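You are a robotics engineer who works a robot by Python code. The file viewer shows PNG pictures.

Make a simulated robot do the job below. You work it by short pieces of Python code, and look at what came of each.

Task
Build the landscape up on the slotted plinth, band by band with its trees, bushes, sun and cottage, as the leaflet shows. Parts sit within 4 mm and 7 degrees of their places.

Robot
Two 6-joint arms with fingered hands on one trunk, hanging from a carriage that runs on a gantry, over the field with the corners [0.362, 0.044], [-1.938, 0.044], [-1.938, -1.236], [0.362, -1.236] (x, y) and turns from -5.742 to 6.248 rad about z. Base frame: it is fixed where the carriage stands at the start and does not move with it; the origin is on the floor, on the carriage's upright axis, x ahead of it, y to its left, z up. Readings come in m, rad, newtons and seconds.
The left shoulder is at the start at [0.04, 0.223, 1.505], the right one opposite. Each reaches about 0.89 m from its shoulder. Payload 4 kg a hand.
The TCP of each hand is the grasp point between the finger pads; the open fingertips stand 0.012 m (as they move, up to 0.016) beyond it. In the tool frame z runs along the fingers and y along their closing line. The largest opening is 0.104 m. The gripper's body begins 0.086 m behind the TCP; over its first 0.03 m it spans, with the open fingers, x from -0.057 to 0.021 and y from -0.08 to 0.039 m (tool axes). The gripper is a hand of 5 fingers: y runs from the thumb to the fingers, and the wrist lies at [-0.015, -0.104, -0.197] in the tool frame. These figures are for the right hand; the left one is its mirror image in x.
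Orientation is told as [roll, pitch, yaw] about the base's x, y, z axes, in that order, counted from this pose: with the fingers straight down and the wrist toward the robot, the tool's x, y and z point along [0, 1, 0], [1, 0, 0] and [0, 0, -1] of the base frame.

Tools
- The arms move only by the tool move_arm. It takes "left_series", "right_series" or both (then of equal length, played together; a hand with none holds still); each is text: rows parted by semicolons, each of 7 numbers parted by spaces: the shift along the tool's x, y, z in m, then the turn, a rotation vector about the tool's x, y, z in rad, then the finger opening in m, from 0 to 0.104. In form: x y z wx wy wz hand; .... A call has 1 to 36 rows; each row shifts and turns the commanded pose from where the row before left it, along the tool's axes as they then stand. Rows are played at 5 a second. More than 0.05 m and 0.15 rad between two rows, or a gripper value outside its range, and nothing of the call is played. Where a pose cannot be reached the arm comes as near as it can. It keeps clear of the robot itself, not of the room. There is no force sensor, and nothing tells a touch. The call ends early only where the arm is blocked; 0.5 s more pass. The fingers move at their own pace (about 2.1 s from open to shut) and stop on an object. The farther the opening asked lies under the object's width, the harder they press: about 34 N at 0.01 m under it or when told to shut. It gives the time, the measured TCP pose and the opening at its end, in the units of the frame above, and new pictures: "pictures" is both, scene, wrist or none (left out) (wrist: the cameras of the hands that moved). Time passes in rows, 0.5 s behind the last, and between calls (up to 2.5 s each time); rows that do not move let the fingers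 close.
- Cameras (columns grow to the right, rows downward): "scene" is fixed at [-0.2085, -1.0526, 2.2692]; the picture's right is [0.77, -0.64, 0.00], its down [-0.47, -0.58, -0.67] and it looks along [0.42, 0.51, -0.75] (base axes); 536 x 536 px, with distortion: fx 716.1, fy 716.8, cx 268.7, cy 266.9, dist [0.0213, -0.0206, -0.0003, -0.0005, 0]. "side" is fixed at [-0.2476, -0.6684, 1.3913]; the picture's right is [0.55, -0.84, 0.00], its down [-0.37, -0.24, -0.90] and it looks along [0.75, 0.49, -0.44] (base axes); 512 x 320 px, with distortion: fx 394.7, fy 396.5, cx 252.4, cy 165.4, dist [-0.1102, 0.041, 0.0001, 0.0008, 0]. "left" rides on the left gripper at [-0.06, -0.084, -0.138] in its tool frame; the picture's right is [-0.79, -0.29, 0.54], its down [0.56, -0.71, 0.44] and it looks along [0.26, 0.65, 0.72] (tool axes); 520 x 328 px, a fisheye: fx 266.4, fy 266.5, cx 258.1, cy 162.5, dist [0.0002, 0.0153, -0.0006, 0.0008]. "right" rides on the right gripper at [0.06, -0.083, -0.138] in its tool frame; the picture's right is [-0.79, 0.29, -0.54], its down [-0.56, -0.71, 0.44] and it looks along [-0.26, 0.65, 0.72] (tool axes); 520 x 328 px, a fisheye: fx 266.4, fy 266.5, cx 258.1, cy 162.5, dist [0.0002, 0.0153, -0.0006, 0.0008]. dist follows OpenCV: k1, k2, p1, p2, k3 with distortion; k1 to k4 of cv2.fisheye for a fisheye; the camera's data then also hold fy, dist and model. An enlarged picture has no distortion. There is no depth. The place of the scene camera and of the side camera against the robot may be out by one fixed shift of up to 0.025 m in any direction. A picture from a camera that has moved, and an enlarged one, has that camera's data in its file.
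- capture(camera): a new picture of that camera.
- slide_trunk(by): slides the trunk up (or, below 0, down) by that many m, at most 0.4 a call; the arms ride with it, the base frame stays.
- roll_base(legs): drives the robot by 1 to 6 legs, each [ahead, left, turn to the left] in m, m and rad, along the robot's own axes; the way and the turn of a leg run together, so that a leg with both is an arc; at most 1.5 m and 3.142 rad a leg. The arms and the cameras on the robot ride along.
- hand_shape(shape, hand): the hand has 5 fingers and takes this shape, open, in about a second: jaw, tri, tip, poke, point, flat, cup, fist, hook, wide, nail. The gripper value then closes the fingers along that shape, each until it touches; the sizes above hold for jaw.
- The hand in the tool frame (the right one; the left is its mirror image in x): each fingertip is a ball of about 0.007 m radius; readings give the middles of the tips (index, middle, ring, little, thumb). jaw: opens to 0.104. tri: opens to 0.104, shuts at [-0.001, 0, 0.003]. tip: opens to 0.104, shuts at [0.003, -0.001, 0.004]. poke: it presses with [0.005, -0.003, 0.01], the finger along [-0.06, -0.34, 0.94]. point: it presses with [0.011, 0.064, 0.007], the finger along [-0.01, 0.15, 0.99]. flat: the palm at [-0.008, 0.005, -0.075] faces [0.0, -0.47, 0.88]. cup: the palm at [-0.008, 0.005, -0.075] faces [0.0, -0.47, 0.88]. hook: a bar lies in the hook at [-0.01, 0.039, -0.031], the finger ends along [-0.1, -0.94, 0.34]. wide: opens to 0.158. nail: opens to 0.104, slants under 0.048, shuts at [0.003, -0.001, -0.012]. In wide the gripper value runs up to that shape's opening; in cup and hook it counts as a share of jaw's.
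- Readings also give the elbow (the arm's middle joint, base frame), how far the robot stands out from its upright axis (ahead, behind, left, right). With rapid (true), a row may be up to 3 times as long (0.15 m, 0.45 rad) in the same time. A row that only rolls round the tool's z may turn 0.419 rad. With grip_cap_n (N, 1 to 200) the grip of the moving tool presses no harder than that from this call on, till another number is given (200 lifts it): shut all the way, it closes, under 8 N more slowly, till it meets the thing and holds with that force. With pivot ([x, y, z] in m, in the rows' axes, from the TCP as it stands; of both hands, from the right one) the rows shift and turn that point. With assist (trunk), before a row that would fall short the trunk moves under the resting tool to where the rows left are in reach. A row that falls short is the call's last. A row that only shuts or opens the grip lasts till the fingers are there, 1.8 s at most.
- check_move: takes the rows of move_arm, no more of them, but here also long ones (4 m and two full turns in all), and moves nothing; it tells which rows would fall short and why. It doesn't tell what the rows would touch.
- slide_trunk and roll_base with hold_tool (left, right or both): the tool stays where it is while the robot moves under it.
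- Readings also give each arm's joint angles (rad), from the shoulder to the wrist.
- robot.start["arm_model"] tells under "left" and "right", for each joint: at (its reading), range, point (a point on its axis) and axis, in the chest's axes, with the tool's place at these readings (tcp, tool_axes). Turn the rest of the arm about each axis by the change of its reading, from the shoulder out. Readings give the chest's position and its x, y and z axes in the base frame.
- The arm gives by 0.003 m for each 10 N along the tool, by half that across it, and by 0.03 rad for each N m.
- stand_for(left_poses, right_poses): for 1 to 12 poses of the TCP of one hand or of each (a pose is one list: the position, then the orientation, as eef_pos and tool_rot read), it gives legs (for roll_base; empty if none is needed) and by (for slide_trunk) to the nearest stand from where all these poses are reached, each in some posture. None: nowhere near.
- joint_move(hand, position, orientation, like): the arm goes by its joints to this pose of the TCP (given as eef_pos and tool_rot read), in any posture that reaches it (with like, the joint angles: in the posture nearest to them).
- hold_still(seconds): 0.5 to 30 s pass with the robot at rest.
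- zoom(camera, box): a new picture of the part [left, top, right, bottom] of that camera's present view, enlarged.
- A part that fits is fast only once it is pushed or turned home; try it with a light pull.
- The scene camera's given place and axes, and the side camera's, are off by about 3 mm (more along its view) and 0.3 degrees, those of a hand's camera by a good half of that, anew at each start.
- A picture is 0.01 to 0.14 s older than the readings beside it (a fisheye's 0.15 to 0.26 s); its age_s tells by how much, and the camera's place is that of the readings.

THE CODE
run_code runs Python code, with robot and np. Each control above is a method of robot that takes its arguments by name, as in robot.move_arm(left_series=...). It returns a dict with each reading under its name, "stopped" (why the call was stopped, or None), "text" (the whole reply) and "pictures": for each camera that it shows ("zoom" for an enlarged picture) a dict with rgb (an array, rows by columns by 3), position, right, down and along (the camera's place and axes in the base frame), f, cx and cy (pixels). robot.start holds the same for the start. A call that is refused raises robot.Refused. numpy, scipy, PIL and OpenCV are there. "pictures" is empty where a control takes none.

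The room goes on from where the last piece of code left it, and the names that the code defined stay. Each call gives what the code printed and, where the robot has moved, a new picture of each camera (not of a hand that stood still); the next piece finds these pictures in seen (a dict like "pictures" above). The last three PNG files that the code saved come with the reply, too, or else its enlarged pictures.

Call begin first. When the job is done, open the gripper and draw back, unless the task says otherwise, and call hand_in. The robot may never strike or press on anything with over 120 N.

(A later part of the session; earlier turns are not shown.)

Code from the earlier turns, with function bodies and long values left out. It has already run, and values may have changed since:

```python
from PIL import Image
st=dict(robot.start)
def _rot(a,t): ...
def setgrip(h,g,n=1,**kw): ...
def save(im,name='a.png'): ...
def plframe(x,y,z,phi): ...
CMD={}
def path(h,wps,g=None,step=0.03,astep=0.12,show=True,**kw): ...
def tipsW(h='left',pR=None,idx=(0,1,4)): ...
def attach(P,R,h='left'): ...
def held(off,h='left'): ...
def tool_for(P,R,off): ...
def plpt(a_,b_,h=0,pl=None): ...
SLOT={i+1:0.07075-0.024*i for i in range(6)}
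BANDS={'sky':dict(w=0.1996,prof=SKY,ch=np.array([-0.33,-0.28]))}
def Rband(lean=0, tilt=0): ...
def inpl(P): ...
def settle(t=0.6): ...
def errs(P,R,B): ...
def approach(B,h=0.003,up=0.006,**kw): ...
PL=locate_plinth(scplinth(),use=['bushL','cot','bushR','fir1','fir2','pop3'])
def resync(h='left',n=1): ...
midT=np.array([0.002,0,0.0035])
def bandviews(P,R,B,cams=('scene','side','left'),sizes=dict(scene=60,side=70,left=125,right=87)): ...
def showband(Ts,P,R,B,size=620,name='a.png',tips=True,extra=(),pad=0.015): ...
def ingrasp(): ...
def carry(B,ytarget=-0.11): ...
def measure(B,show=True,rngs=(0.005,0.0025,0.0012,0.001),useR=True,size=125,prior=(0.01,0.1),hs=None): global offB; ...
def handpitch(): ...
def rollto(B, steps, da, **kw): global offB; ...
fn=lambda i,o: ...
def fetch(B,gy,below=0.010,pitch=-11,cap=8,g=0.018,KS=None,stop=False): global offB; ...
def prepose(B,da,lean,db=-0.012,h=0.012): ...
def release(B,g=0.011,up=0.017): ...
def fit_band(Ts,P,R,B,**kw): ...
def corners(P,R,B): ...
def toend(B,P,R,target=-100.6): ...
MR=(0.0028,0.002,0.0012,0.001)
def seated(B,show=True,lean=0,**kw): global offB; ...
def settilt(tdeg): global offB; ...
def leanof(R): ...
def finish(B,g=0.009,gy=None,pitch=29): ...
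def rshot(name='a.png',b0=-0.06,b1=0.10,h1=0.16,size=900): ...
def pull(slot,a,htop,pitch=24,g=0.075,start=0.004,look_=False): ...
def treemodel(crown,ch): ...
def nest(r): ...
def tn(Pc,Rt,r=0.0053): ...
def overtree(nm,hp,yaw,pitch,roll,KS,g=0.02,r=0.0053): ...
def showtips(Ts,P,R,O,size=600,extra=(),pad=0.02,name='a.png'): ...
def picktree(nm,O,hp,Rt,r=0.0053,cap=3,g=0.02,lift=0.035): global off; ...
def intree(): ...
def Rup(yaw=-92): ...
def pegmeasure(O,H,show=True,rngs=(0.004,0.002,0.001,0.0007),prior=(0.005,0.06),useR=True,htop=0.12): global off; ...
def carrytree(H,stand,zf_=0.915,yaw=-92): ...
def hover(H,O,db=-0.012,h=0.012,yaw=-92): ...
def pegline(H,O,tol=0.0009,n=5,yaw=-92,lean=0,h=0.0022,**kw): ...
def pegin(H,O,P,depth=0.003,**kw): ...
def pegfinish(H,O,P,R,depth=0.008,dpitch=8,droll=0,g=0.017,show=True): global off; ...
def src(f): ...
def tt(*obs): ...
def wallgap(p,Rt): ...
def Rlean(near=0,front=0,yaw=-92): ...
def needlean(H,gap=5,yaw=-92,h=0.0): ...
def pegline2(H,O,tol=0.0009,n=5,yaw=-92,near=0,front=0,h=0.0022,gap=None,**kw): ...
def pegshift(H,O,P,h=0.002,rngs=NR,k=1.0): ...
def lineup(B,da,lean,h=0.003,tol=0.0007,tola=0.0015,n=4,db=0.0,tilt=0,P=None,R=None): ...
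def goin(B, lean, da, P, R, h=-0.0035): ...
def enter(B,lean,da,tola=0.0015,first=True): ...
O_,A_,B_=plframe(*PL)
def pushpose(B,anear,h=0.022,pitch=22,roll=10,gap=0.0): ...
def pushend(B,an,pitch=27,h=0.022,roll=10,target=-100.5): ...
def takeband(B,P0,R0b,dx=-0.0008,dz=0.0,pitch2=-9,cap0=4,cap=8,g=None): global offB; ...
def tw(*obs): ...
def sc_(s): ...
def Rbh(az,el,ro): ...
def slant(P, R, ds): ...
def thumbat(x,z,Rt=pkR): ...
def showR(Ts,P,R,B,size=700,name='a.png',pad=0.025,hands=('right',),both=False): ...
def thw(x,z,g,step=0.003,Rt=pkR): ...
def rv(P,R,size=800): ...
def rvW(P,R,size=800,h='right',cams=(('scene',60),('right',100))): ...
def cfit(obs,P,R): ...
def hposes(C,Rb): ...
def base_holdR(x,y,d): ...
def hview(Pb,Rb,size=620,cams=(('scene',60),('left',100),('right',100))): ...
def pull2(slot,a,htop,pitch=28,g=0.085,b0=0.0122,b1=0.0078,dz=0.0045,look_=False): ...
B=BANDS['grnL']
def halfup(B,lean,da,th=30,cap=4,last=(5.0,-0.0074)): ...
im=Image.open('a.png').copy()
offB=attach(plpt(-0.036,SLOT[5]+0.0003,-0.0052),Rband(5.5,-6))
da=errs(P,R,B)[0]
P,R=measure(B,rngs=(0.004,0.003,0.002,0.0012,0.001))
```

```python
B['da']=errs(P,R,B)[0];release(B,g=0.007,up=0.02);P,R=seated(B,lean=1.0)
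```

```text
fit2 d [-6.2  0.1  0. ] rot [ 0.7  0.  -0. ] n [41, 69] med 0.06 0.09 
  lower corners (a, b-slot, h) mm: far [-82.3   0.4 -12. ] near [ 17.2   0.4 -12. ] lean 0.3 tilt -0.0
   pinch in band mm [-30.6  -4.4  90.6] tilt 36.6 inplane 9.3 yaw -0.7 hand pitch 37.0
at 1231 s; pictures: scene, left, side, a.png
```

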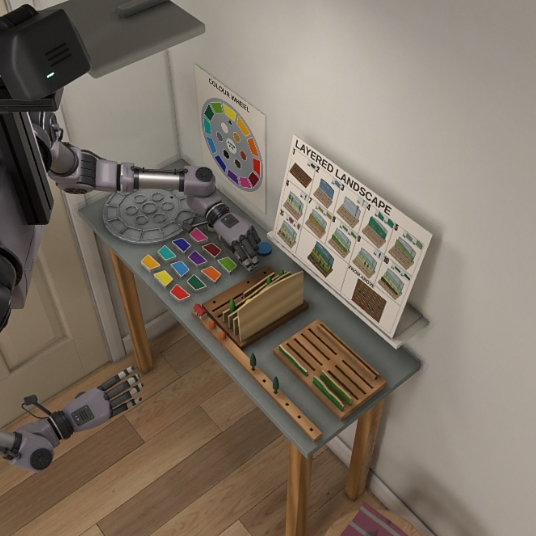

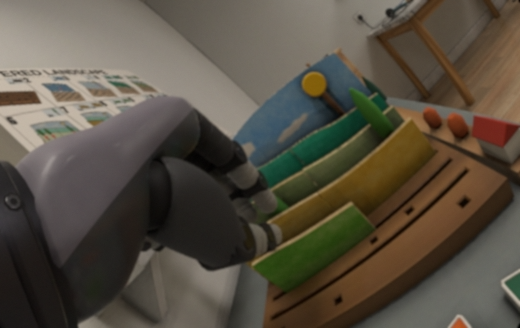

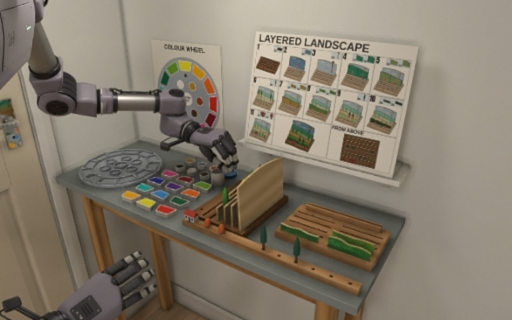

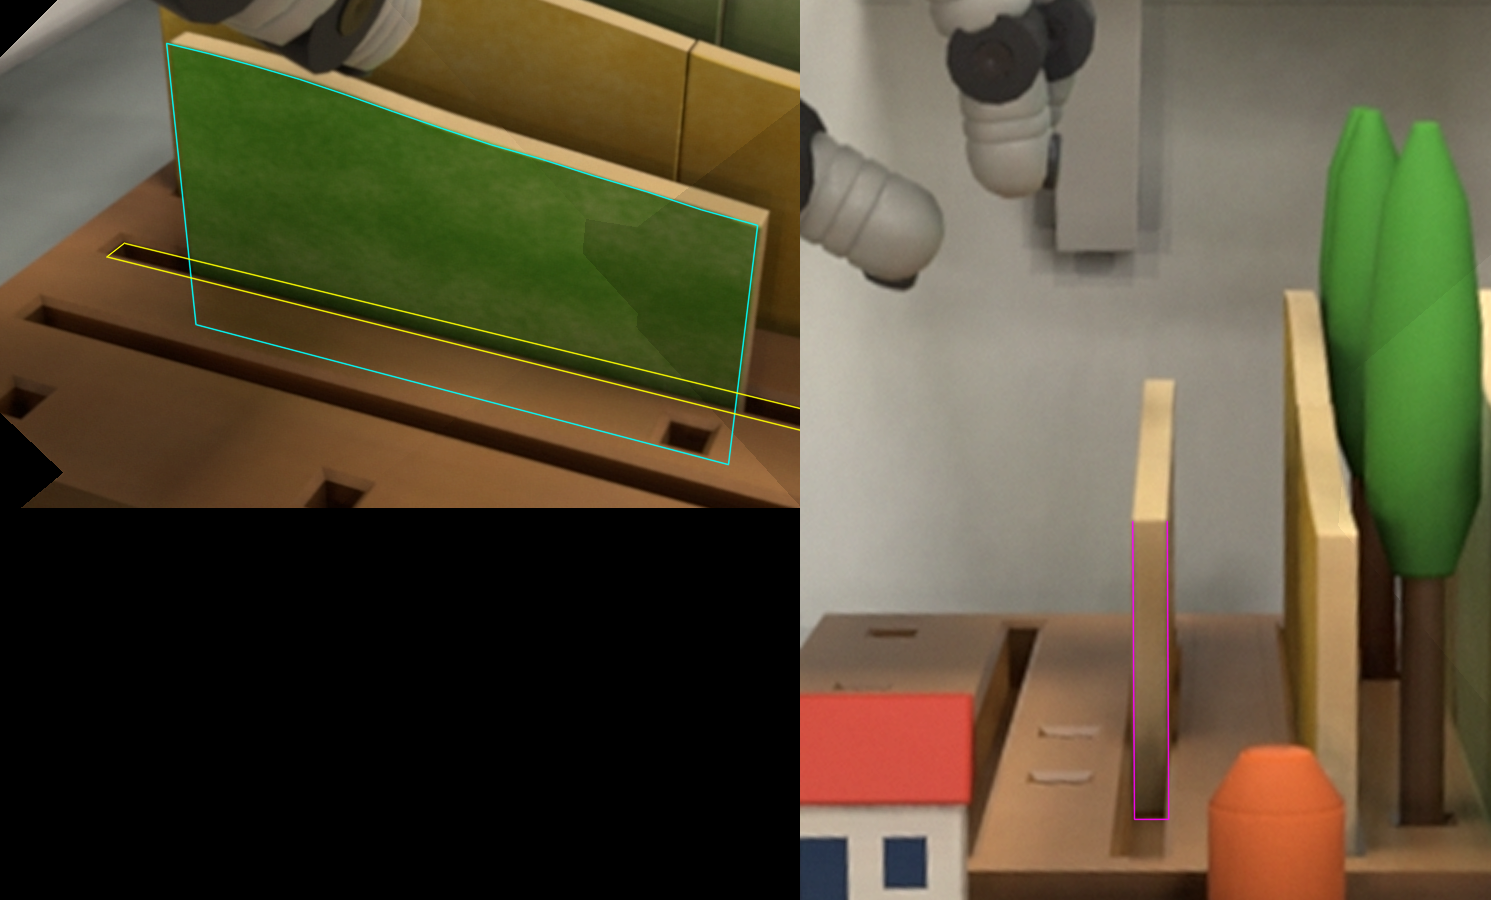

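```python
def pushhome(B,P,R,h=0.019,pitch=27,roll=10):
    O_,A_,B_=plframe(*PL);setgrip('left',0.002,grip_cap_n=4);resync()
    an=corners(P,R,B)[1][0]/1000;p1,R1=pushpose(B,an,gap=0.005,h=h,pitch=pitch,roll=roll)
    path('left',[(p1+[0,0,0.05]-B_*0.02,R1,None,0.015),(p1+[0,0,0.02]-B_*0.008,R1,None,0.01),(p1,R1,None,0.005)],show=False);settle(0.5)
    print([np.round(inpl(t)-[0,SLOT[B['slot']]*1000,0],1) for t in tipsW('left')])
    P,R=pushend(B,an,pitch=pitch,h=h,roll=roll);B['da']=-0.0007;return P,R
P,R=pushhome(B,P,R)
```

```text
[array([45.5,  3.3, 16. ]), array([29.4,  0.2, 18.3]), array([39.6, -6.8, 13.2])]
fit2 d [-0.2  0.  -0.3] rot [ 0.5 -0.1  0. ] n [22] med 0.03 None 
  lower corners (a, b-slot, h) mm: far [-97.3   0.2 -12.3] near [  2.2   0.2 -12.4] lean -0.5 tilt 0.0
   pinch in band mm [ -2.6 -64.9  28.2] tilt 27.5 inplane 8.8 yaw -4.6 hand pitch 27.0
fit2 d [0.7 0.  0. ] rot [ 0.2 -0.1  0. ] n [23] med 0.03 None 
  lower corners (a, b-slot, h) mm: far [-101.2    0.2  -11.9] near [ -1.7   0.2 -12.1] lean -0.2 tilt 0.1
   pinch in band mm [ -2.4 -65.4  28. ] tilt 27.2 inplane 8.7 yaw -4.6 hand pitch 27.0
fit2 d [-1.  -0.1 -0.2] rot [-0.3  0.  -0. ] n [41, 68] med 0.05 0.11 
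  lower corners (a, b-slot, h) mm: far [-100.2    0.3  -12.3] near [ -0.7   0.3 -12.2] lean 0.3 tilt -0.0
   pinch in band mm [-27.  -68.5  88.2] tilt 26.7 inplane 8.9 yaw -4.5 hand pitch 27.0
at 1247 s; pictures: scene, left, side, a.png
```

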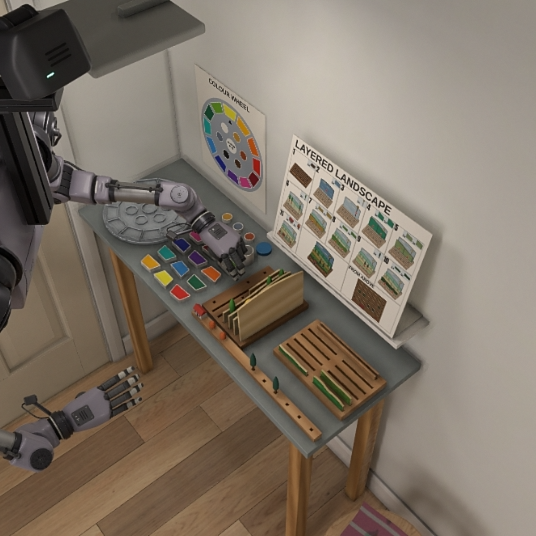

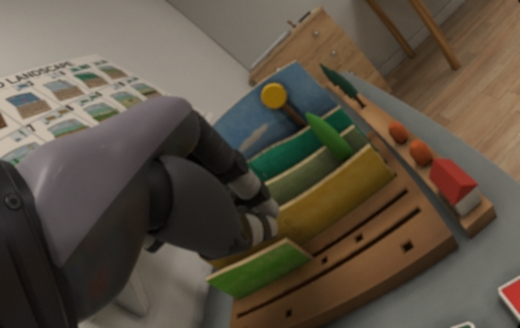

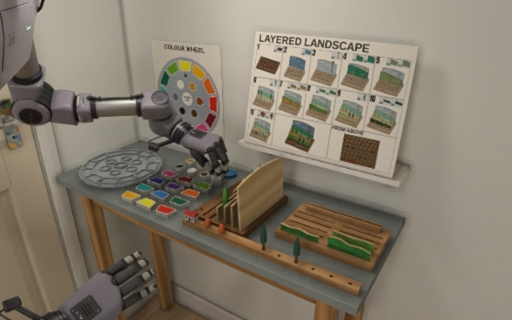

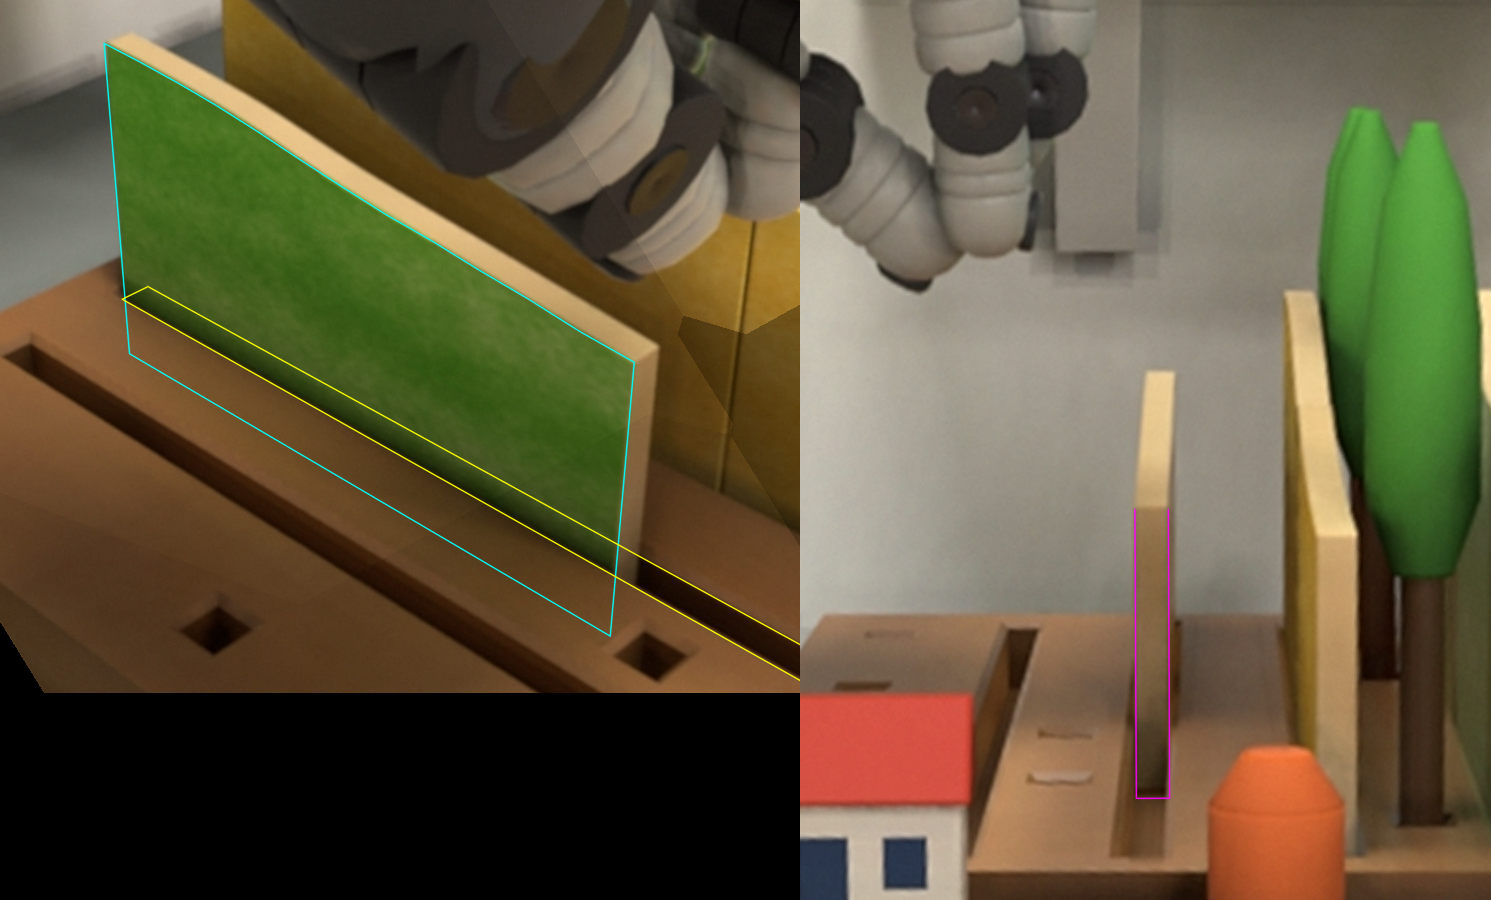

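```python
B=BANDS['grnR'];Cg=fetch(B,0.0,below=0.010,pitch=-4,g=0.010,stop=True);print(Cg,B['KS'],B['H'])
P,R=B['rack']-np.array([0,0,0.012]),np.eye(3);Ts=bandviews(P,R,B);P,R=fit_band(Ts,P,R,B,rngs=(0.0015,0.001,0.001),prior=(0.001,0.008));showband(Ts,P,R,B);print([np.round((t-P)@R*1000,1) for t in tipsW('left')])
```

```text
0.91 [0.091 0.546 0.    0.144] (-0.22, np.float64(-0.3494), -47, 1.41)
base [ -0.22   -0.039 -47.221   1.41 ] left [0.4871, -0.1324, 1.0027] [-0.001, -0.21, -1.607]
base [ -0.216  -0.347 -46.876   1.409] left [0.4916, -0.4352, 1.0016] [0.0, -0.21, -1.601]
err over band [-0.3 -0.7  0.6]
[ 0.4782 -0.4694  0.8399] (-0.22, np.float64(-0.3494), -47, 1.41) 0.0308894472361809
band fit d [-0.1 -0.1 -2.5] rot [-0.5  1.9 -0.4] n [20, 19, 17] of 37 inl 52 med 0.13
[array([  9.6, -10.4,  54.4]), array([ 9.2,  6.3, 55.6]), array([-14.8,  -3.3,  52.9])]
at 1262 s; pictures: scene, right, left, side, a.png
```

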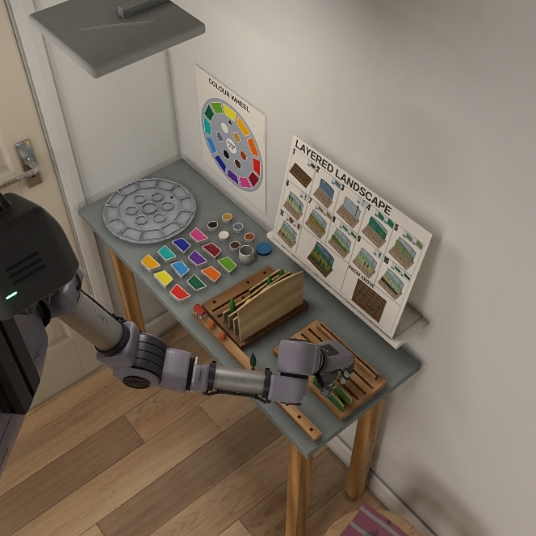

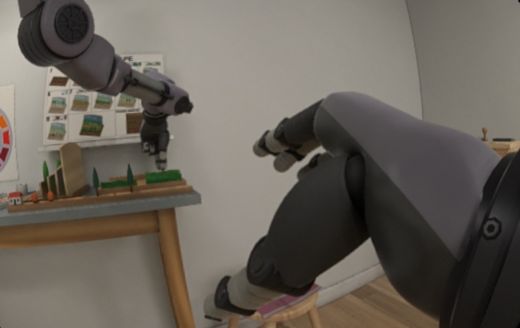

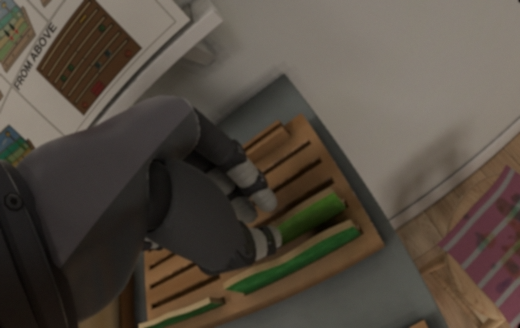

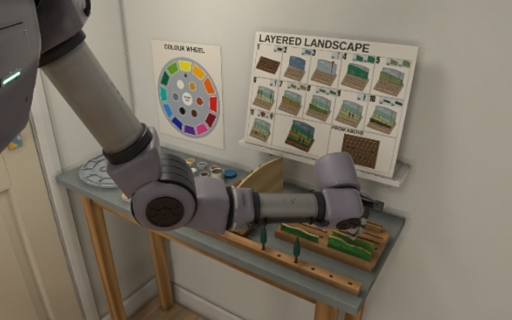

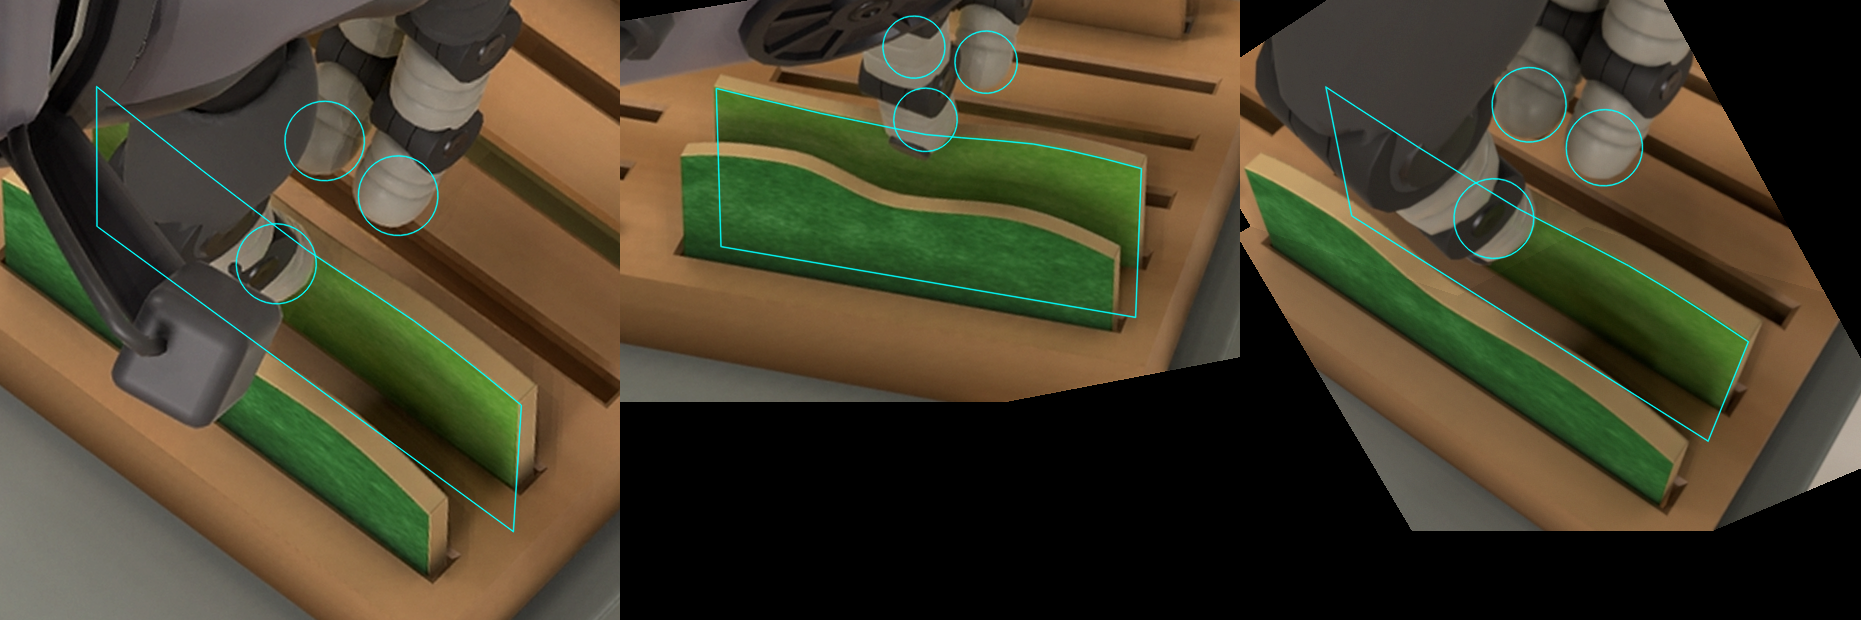

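```python
def takeband(B,P0,R0b,dx=0.0,dz=0.0,cap=8,g=None):
    global offB
    p,Rt=CMD['left'];Cw=P0+R0b@[0,B['gy'],B['H']];resync();pm,Rm=CMD['left'];CMD['left']=(p,Rt);d=Cw-((pm+p)/2+Rt@midT)+[dx,0,dz];d[1]=0
    path('left',[(p+[d[0],0,-0.004],None,g,0.004),(p+d,None,g,0.004)],show=False);settle(0.5);print('tips',[np.round((t-P0)@R0b*1000,1) for t in tipsW('left')])
    setgrip('left',0.0,grip_cap_n=cap);settle(0.8);resync();print('tips',[np.round((t-P0)@R0b*1000,1) for t in tipsW('left')])
    offB=attach(P0,R0b);p,Rt=CMD['left']
    path('left',[(p+[0,0,0.016],None,None,0.004),(p+[0,0,max(0.05,0.95-p[2]+B['H']*0.4)],None,None,0.015)],show=False);settle();resync()
    settilt(4);P,R=held(offB);Ts=bandviews(P,R,B);P,R=fit_band(Ts,P,R,B);offB=attach(P,R);print(ingrasp(),st['left_fingertips']);showband(Ts,P,R,B);return P,R
P,R=takeband(B,B['rack']+np.array([0.0003,0,-0.0132]),np.eye(3),dx=0.0008)
```

```text
tips [array([ 12.3, -10.9,  31.9]), array([12.1,  6. , 33. ]), array([-10.9,  -2.8,  31.6])]
tips [array([  7. , -10.2,  30.5]), array([ 7.6,  6.3, 30.3]), array([-8.5, -3.4, 31. ])]
band fit d [ 0.2  0.  -0.3] rot [ 0.1 -0.5  0.7] n [33, 62, 46] of 67 inl 132 med 0.12
pinch in band mm [ 1.2 -1.4 31.2] tilt 3.5 inplane -0.2 yaw 1.0 [[-0.0064, 0.007, 0.0038], [0.0101, 0.0075, 0.004], [0.0272, -0.0056, -0.0661], [0.0432, -0.0076, -0.0704], [0.0004, -0.0085, 0.0022]]
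at 1272 s; pictures: scene, left, side, a.png
```

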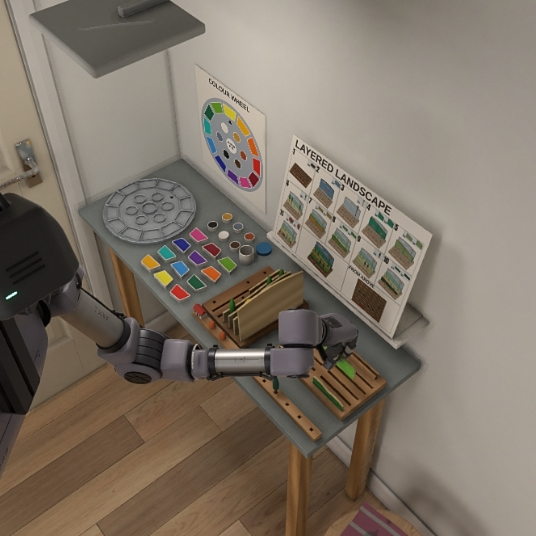

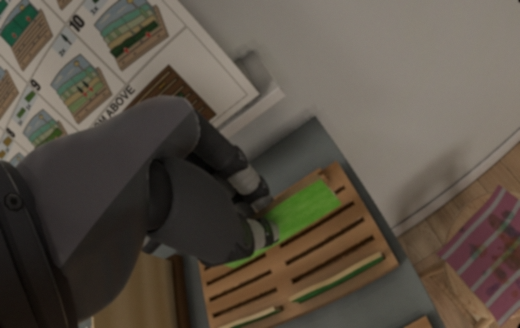

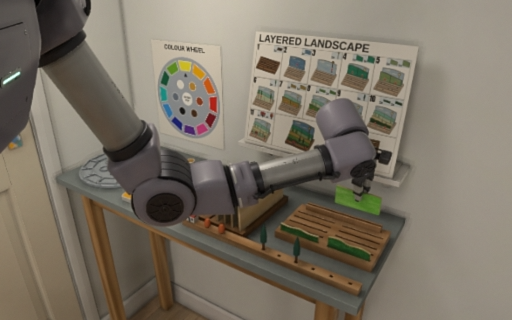

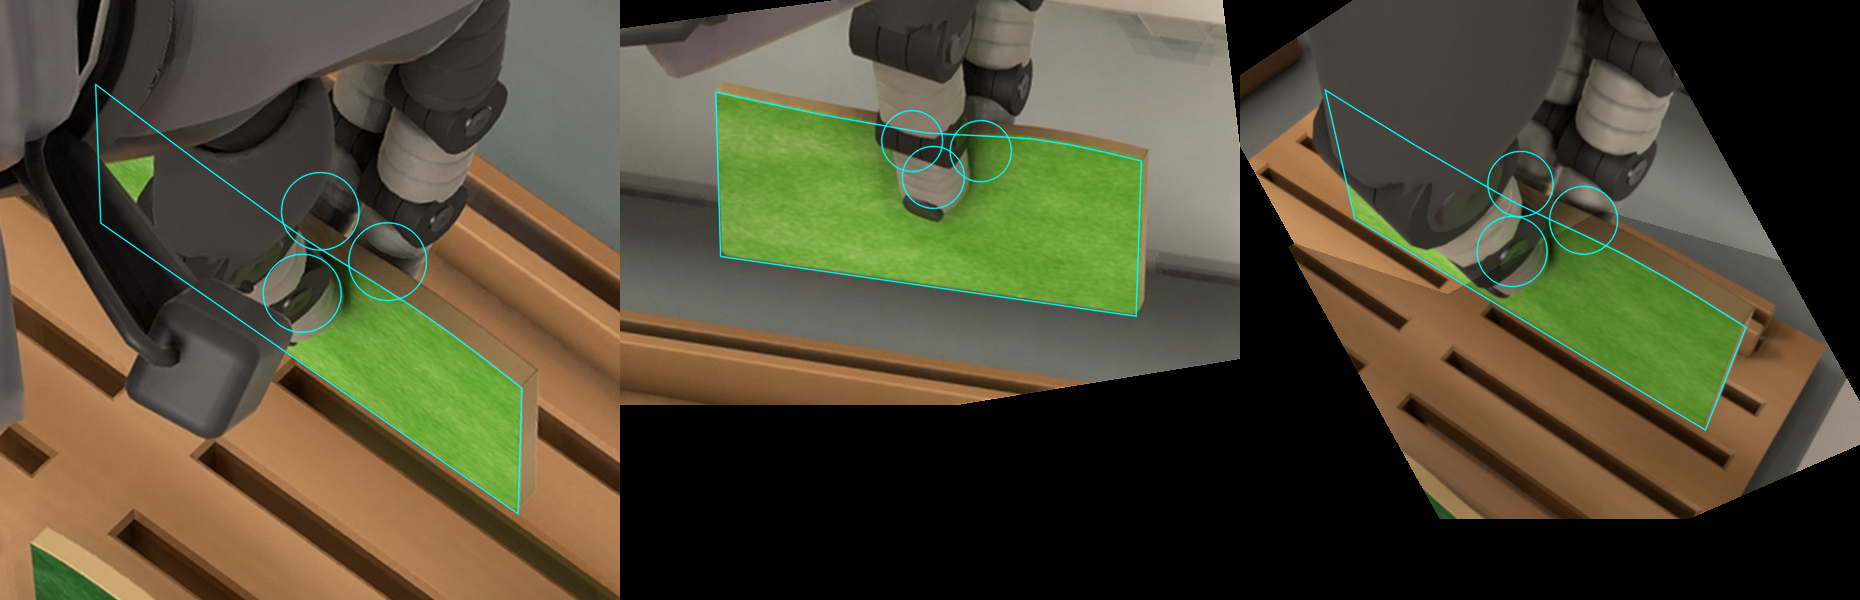

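```python
carry(B);P,R=prepose(B,0.001,10)
approach(B,h=0.004,da=0.0006,lean=10);P,R=measure(B,rngs=MR,show=False)
P,R=lineup(B,-0.0002,10,tola=0.0007,n=3)
```

```text
left at [ 0.4671 -0.4305  1.007 ] meas-cmd [-0.9 -0.8  0.7] [ 0.08 -0.12  0.12] open 0.0
base [ -0.216  -0.034 -47.334   1.409] left [0.4655, -0.1235, 1.0073] [0.002, -0.169, -1.613]
left at [ 0.4691 -0.1101  1.0077] meas-cmd [-0.9 -0.1  0.4] [-0.11  0.   -0.  ] open 0.0
base [ -0.03   -0.039 -37.827   1.409] left [0.4708, -0.1069, 0.9693] [0.005, -0.175, -1.609]
fit2 d [ 0.1 -0.9 -1.5] rot [ 0.1  0.3 -0.9] n [45, 54] med 0.04 0.16 
  lower corners (a, b-slot, h) mm: far [  1.3 -11.1  10.1] near [100.8 -12.6  10.6] lean 9.9 tilt -0.3
   pinch in band mm [ 1.3 -1.8 32.9] tilt 3.6 inplane 0.2 yaw 0.2 hand pitch 13.6
fit2 d [0.2 0.8 0. ] rot [-0.4 -0.3  1.2] n [45, 53] med 0.07 0.11 
  lower corners (a, b-slot, h) mm: far [ 0.9 -0.8  4.5] near [100.4   1.3   4. ] lean 10.0 tilt 0.3
   pinch in band mm [ 1.  -1.6 32.7] tilt 3.6 inplane -0.3 yaw 1.3 hand pitch 13.6
fit2 d [-0.9 -0.3 -0.1] rot [ 0.   0.4 -0.5] n [47, 60] med 0.1 0.16 
  lower corners (a, b-slot, h) mm: far [ 1.1 -0.3  2.5] near [100.6  -0.2   3.1] lean 8.8 tilt -0.3
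   pinch in band mm [ 0.6 -1.1 32.8] tilt 4.8 inplane 0.3 yaw 0.9 hand pitch 13.7
fit2 d [0.1 0.5 0.2] rot [0.  0.3 0.4] n [45, 60] med 0.08 0.14 
  lower corners (a, b-slot, h) mm: far [ 0.1 -0.8  2.8] near [99.6 -0.1  3.5] lean 8.8 tilt -0.4
   pinch in band mm [ 1.  -1.3 32.6] tilt 4.8 inplane 0.5 yaw 1.3 hand pitch 13.7
fit2 d [0.7 0.3 0.3] rot [ 0.1 -0.3  0. ] n [44, 61] med 0.06 0.19 
  lower corners (a, b-slot, h) mm: far [-0.5 -0.2  3.5] near [99.   0.2  3.2] lean 8.6 tilt 0.2
   pinch in band mm [ 0.9 -1.8 32.3] tilt 5.0 inplane 0.2 yaw 1.3 hand pitch 13.6
at 1303 s; pictures: scene, right, left, side, a.png
```

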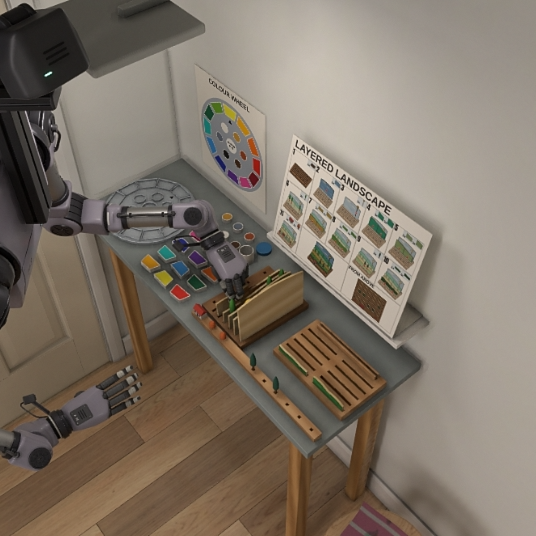

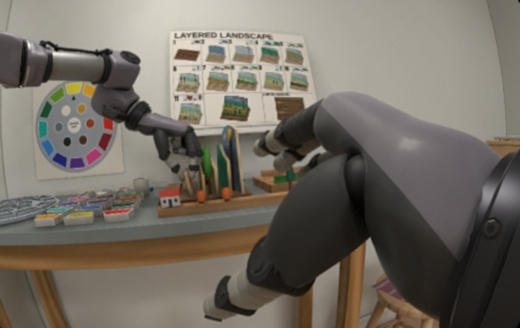

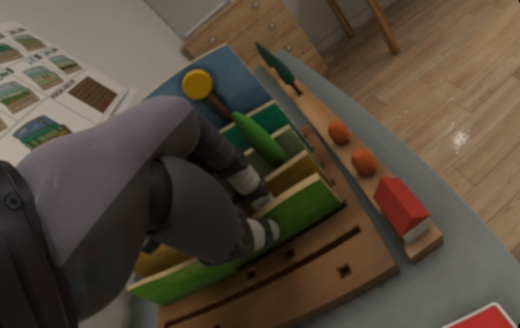

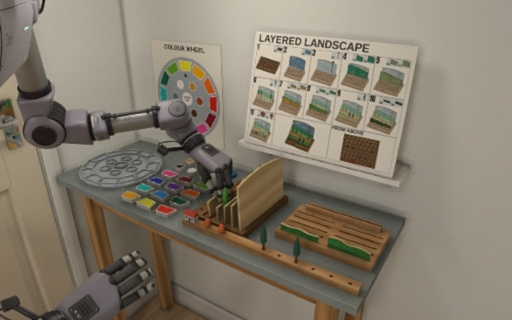

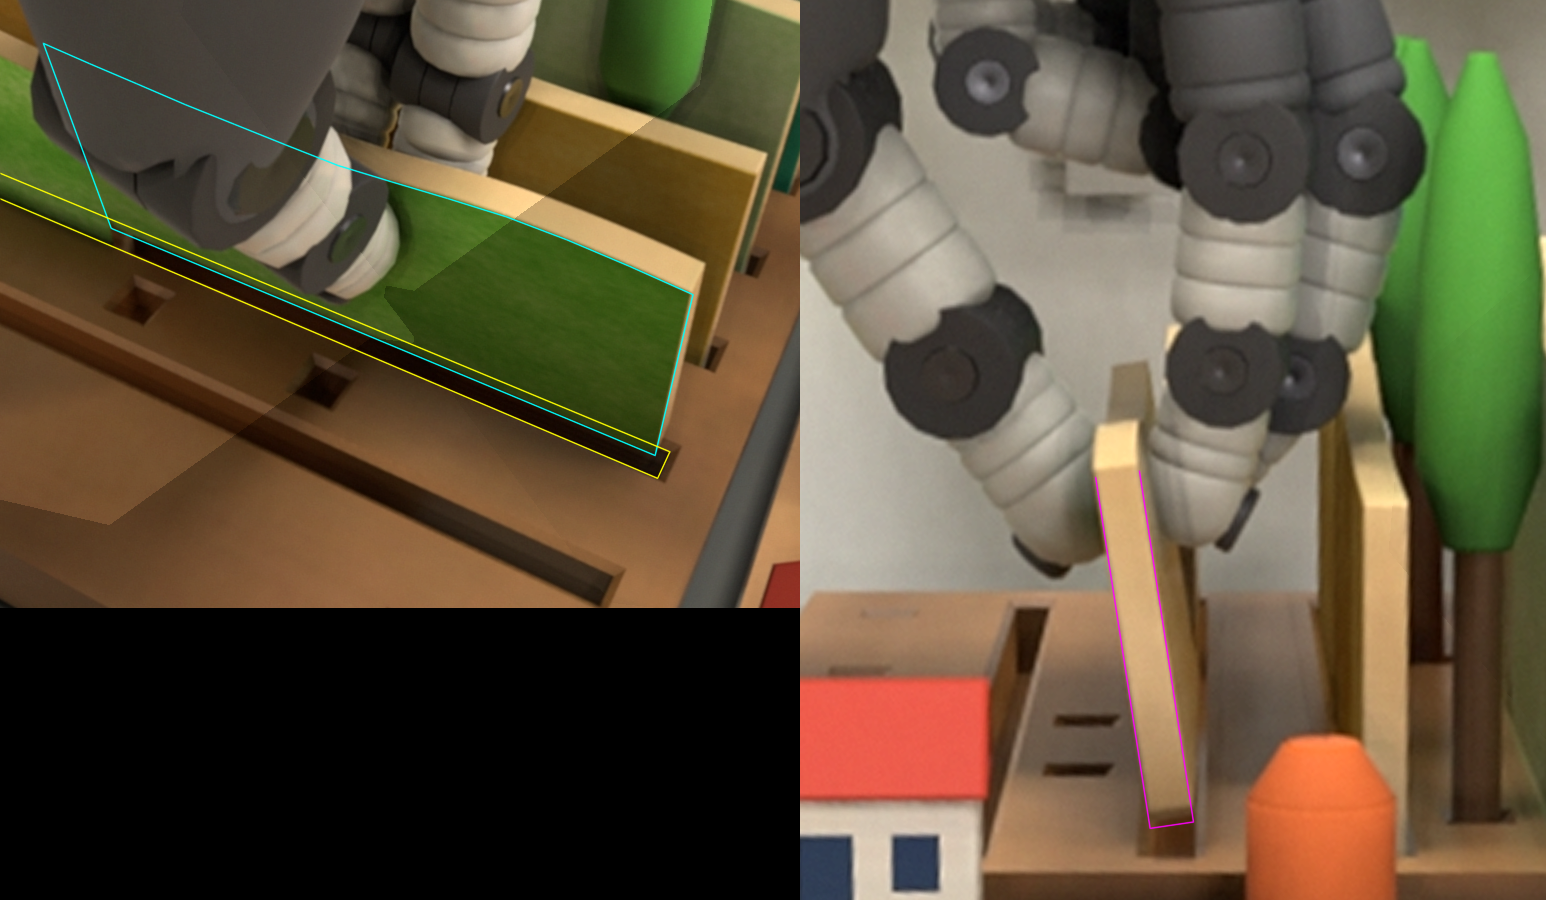

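```python
P,R=held(offB);Q=_rot(A_,np.radians(2.5));P1=P+A_*0.0004+[0,0,-0.0015];t0=tool_for(P1,Q@R,offB);P2=P1+[0,0,PL[2]-0.003-P1[2]];t1=tool_for(P2,Q@R,offB)
path('left',[(t0[0],t0[1],None,0.0015),(t1[0],t1[1],None,0.0015)],astep=0.02,show=False);settle();P,R=measure(B,rngs=MR)
```

```text
fit2 d [ 0.7 -0.7 -0.2] rot [-0.6 -1.  -0.4] n [18, 56] med 0.02 0.15 
  lower corners (a, b-slot, h) mm: far [-0.8  1.3 -2.1] near [98.7  0.9 -4.2] lean 12.1 tilt 1.2
   pinch in band mm [ 0.4 -2.  32.7] tilt 4.1 inplane -0.7 yaw 0.7 hand pitch 16.3
at 1308 s; pictures: scene, left, side, a.png
```

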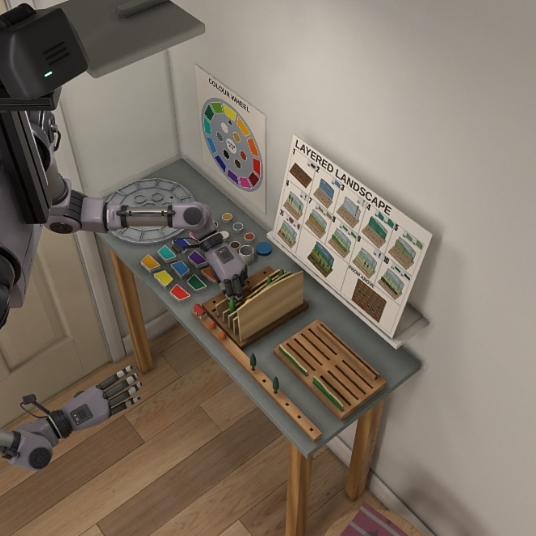

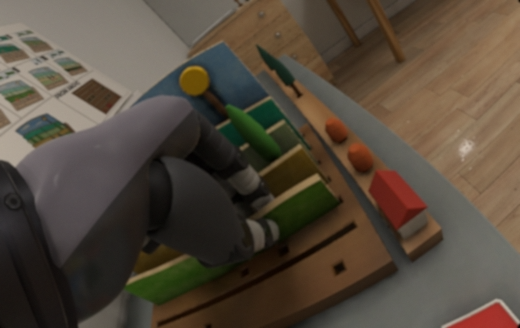

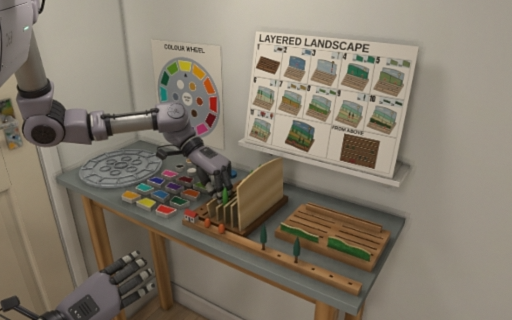

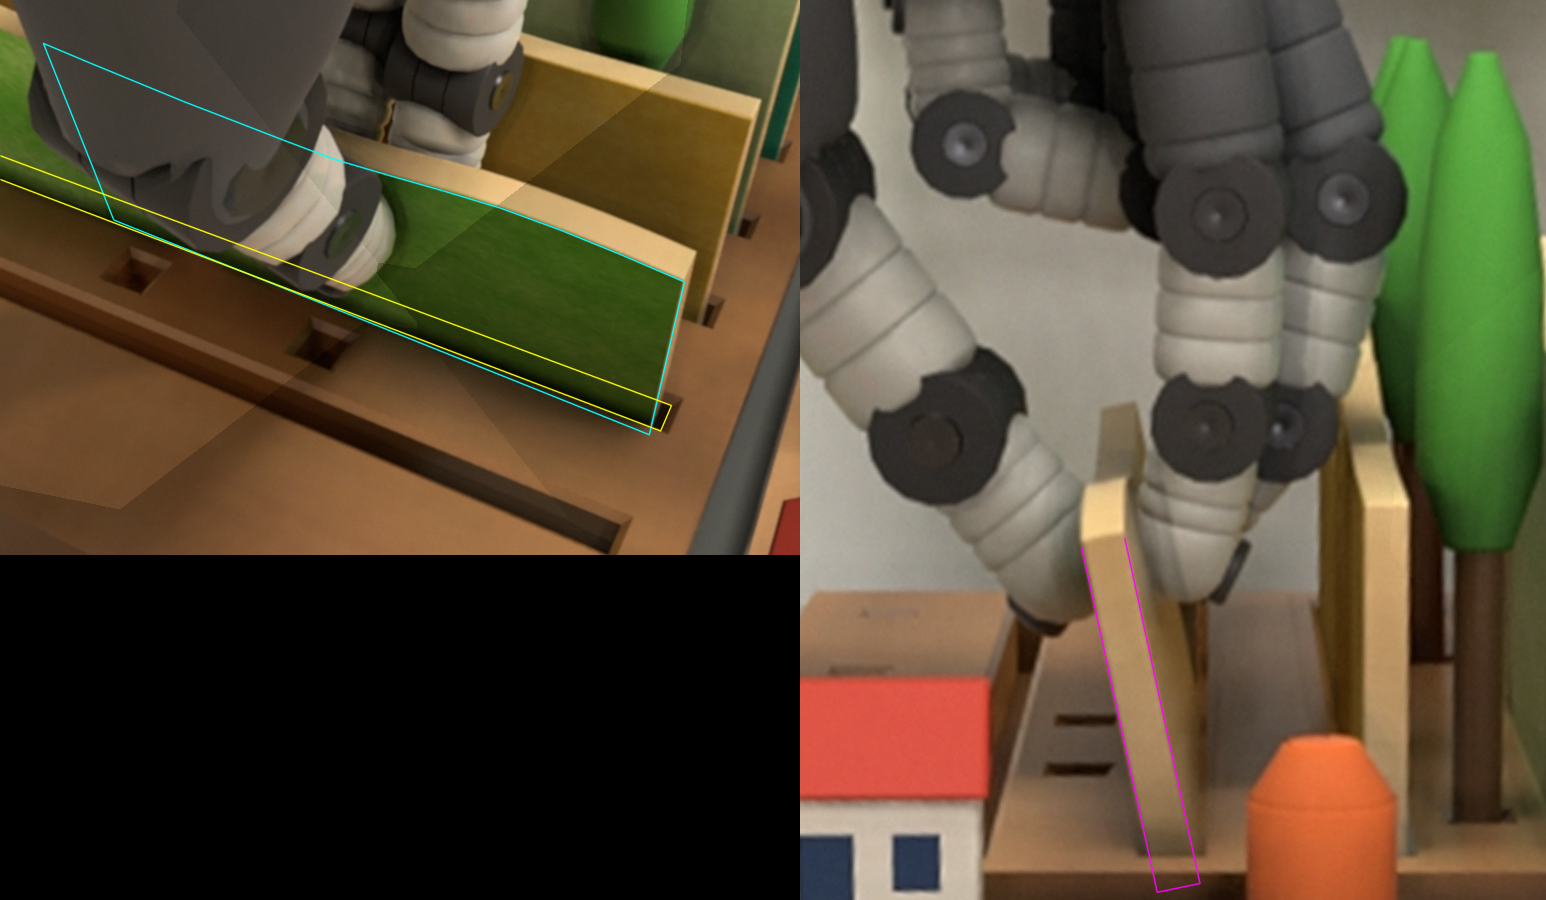

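```python
da=-0.0002
rollto(B,[(10.5,22,-0.0042),(8,27,-0.0055),(5.5,31,-0.007)],da,grip_cap_n=3);P,R=measure(B,rngs=MR,show=False,prior=(0.004,0.03));Lc,Rc=corners(P,R,B);assert max(Lc[2],Rc[2])<-4
rollto(B,[(3.6,33,-0.009),(2.6,34,-0.0108)],da);P,R=measure(B,rngs=MR,prior=(0.004,0.03))
```

```text
fit2 d [0.  0.8 0.7] rot [-0.  -0.4  0.8] n [20, 46] med 0.05 0.13 
  lower corners (a, b-slot, h) mm: far [ 0.3 -0.5 -5.9] near [99.7  0.9 -6.5] lean 7.9 tilt 0.4
   pinch in band mm [ 1.4 -1.8 32. ] tilt 23.1 inplane -0.9 yaw 1.6 hand pitch 30.9
fit2 d [0.2 0.6 0.2] rot [ 0.  -0.9  0.6] n [21, 40] med 0.05 0.14 
  lower corners (a, b-slot, h) mm: far [ 0.1 -0.4 -9.8] near [ 99.6   0.7 -11.3] lean 3.8 tilt 0.9
   pinch in band mm [ 1.8 -1.4 32. ] tilt 30.3 inplane -1.7 yaw 2.3 hand pitch 34.1
at 1315 s; pictures: scene, left, side, a.png
```

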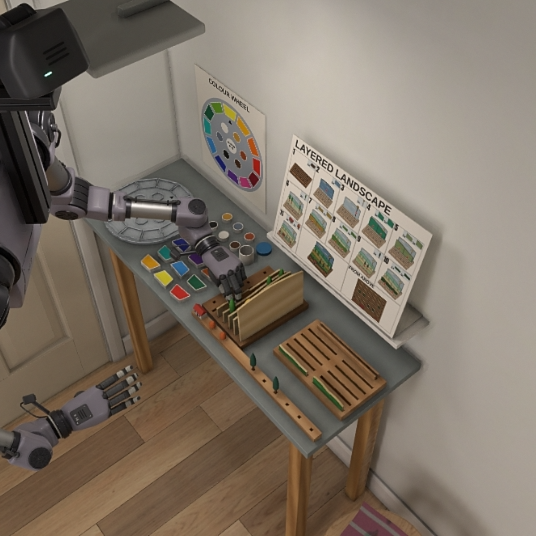

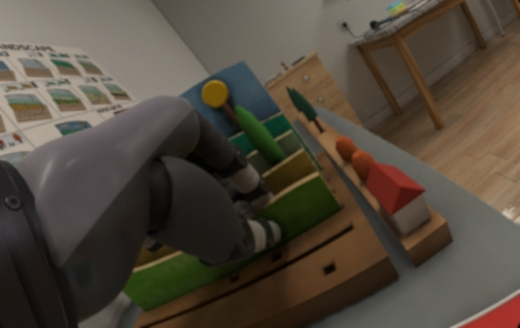

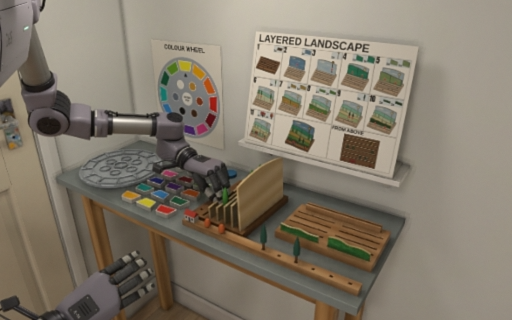

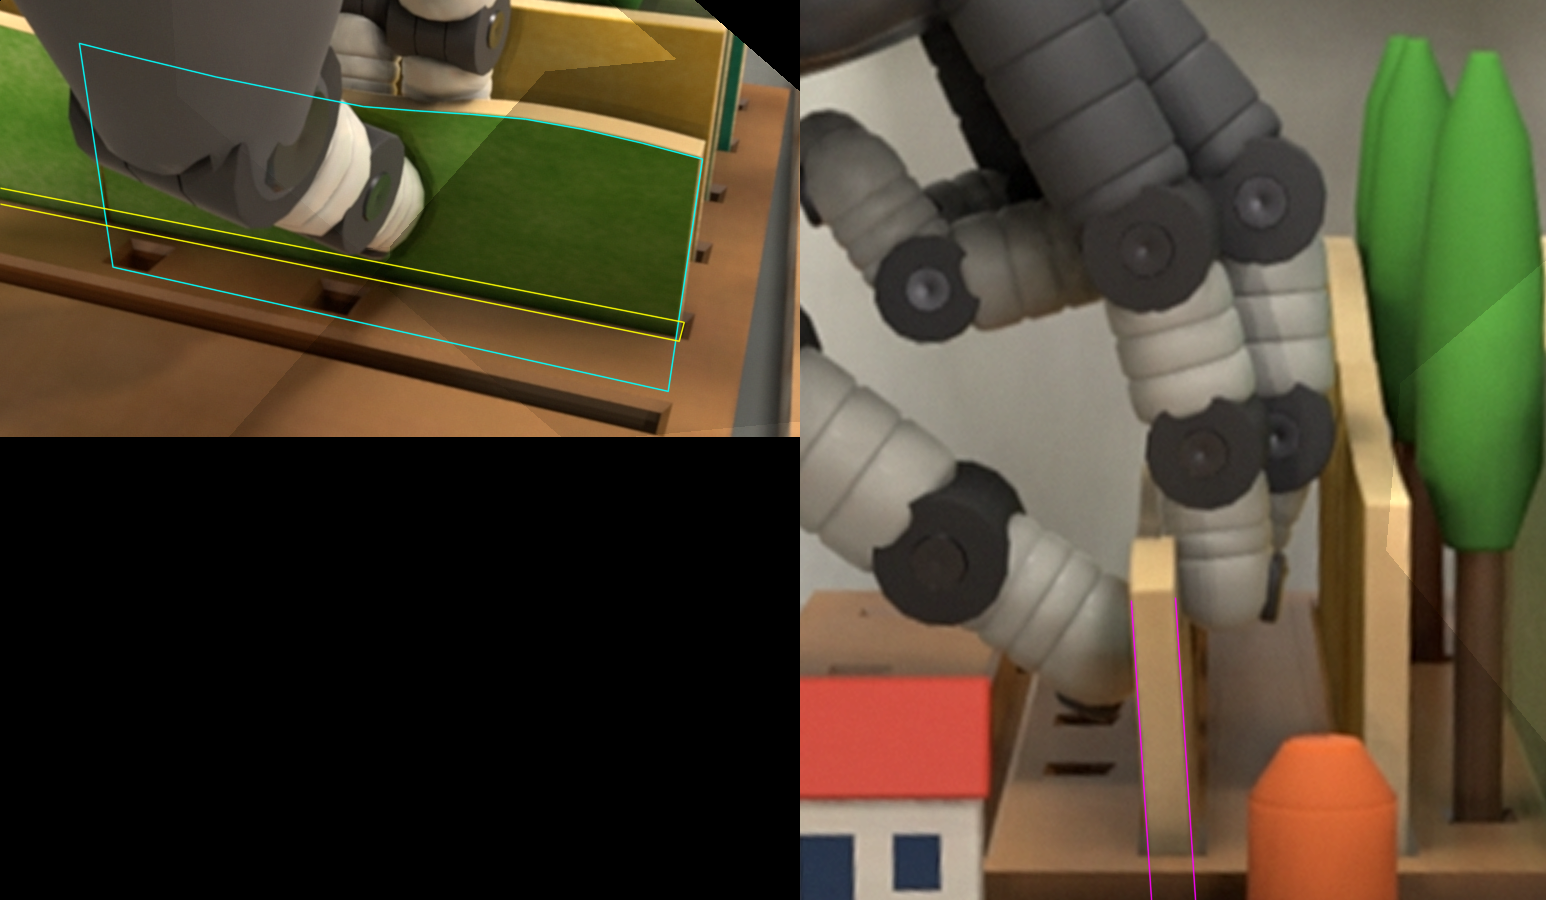

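```python
rollto(B,[(4.2,37,-0.0088)],da);B['da']=da;release(B,g=0.006,up=0.02);P,R=seated(B,lean=0.5);save(rshot(None),'b.png')
```

```text
numpy/_core/fromnumeric.py:3860: RuntimeWarning: Mean of empty slice.
  return _methods._mean(a, axis=axis, dtype=dtype,
numpy/_core/_methods.py:136: RuntimeWarning: invalid value encountered in divide
  ret = um.true_divide(
numpy/_core/_methods.py:144: RuntimeWarning: invalid value encountered in scalar divide
  ret = ret.dtype.type(ret / rcount)
fit2 d [ 0.2 -0.  -3.3] rot [0.8 0.2 0. ] n [0, 44] med nan 0.22 
  lower corners (a, b-slot, h) mm: far [  0.    0.2 -15.5] near [ 99.5   0.3 -15.1] lean -0.3 tilt -0.2
   pinch in band mm [-30.8  -1.4  92.8] tilt 37.2 inplane -1.3 yaw 2.4 hand pitch 36.9
at 1325 s; pictures: scene, left, side, a.png, b.png
```

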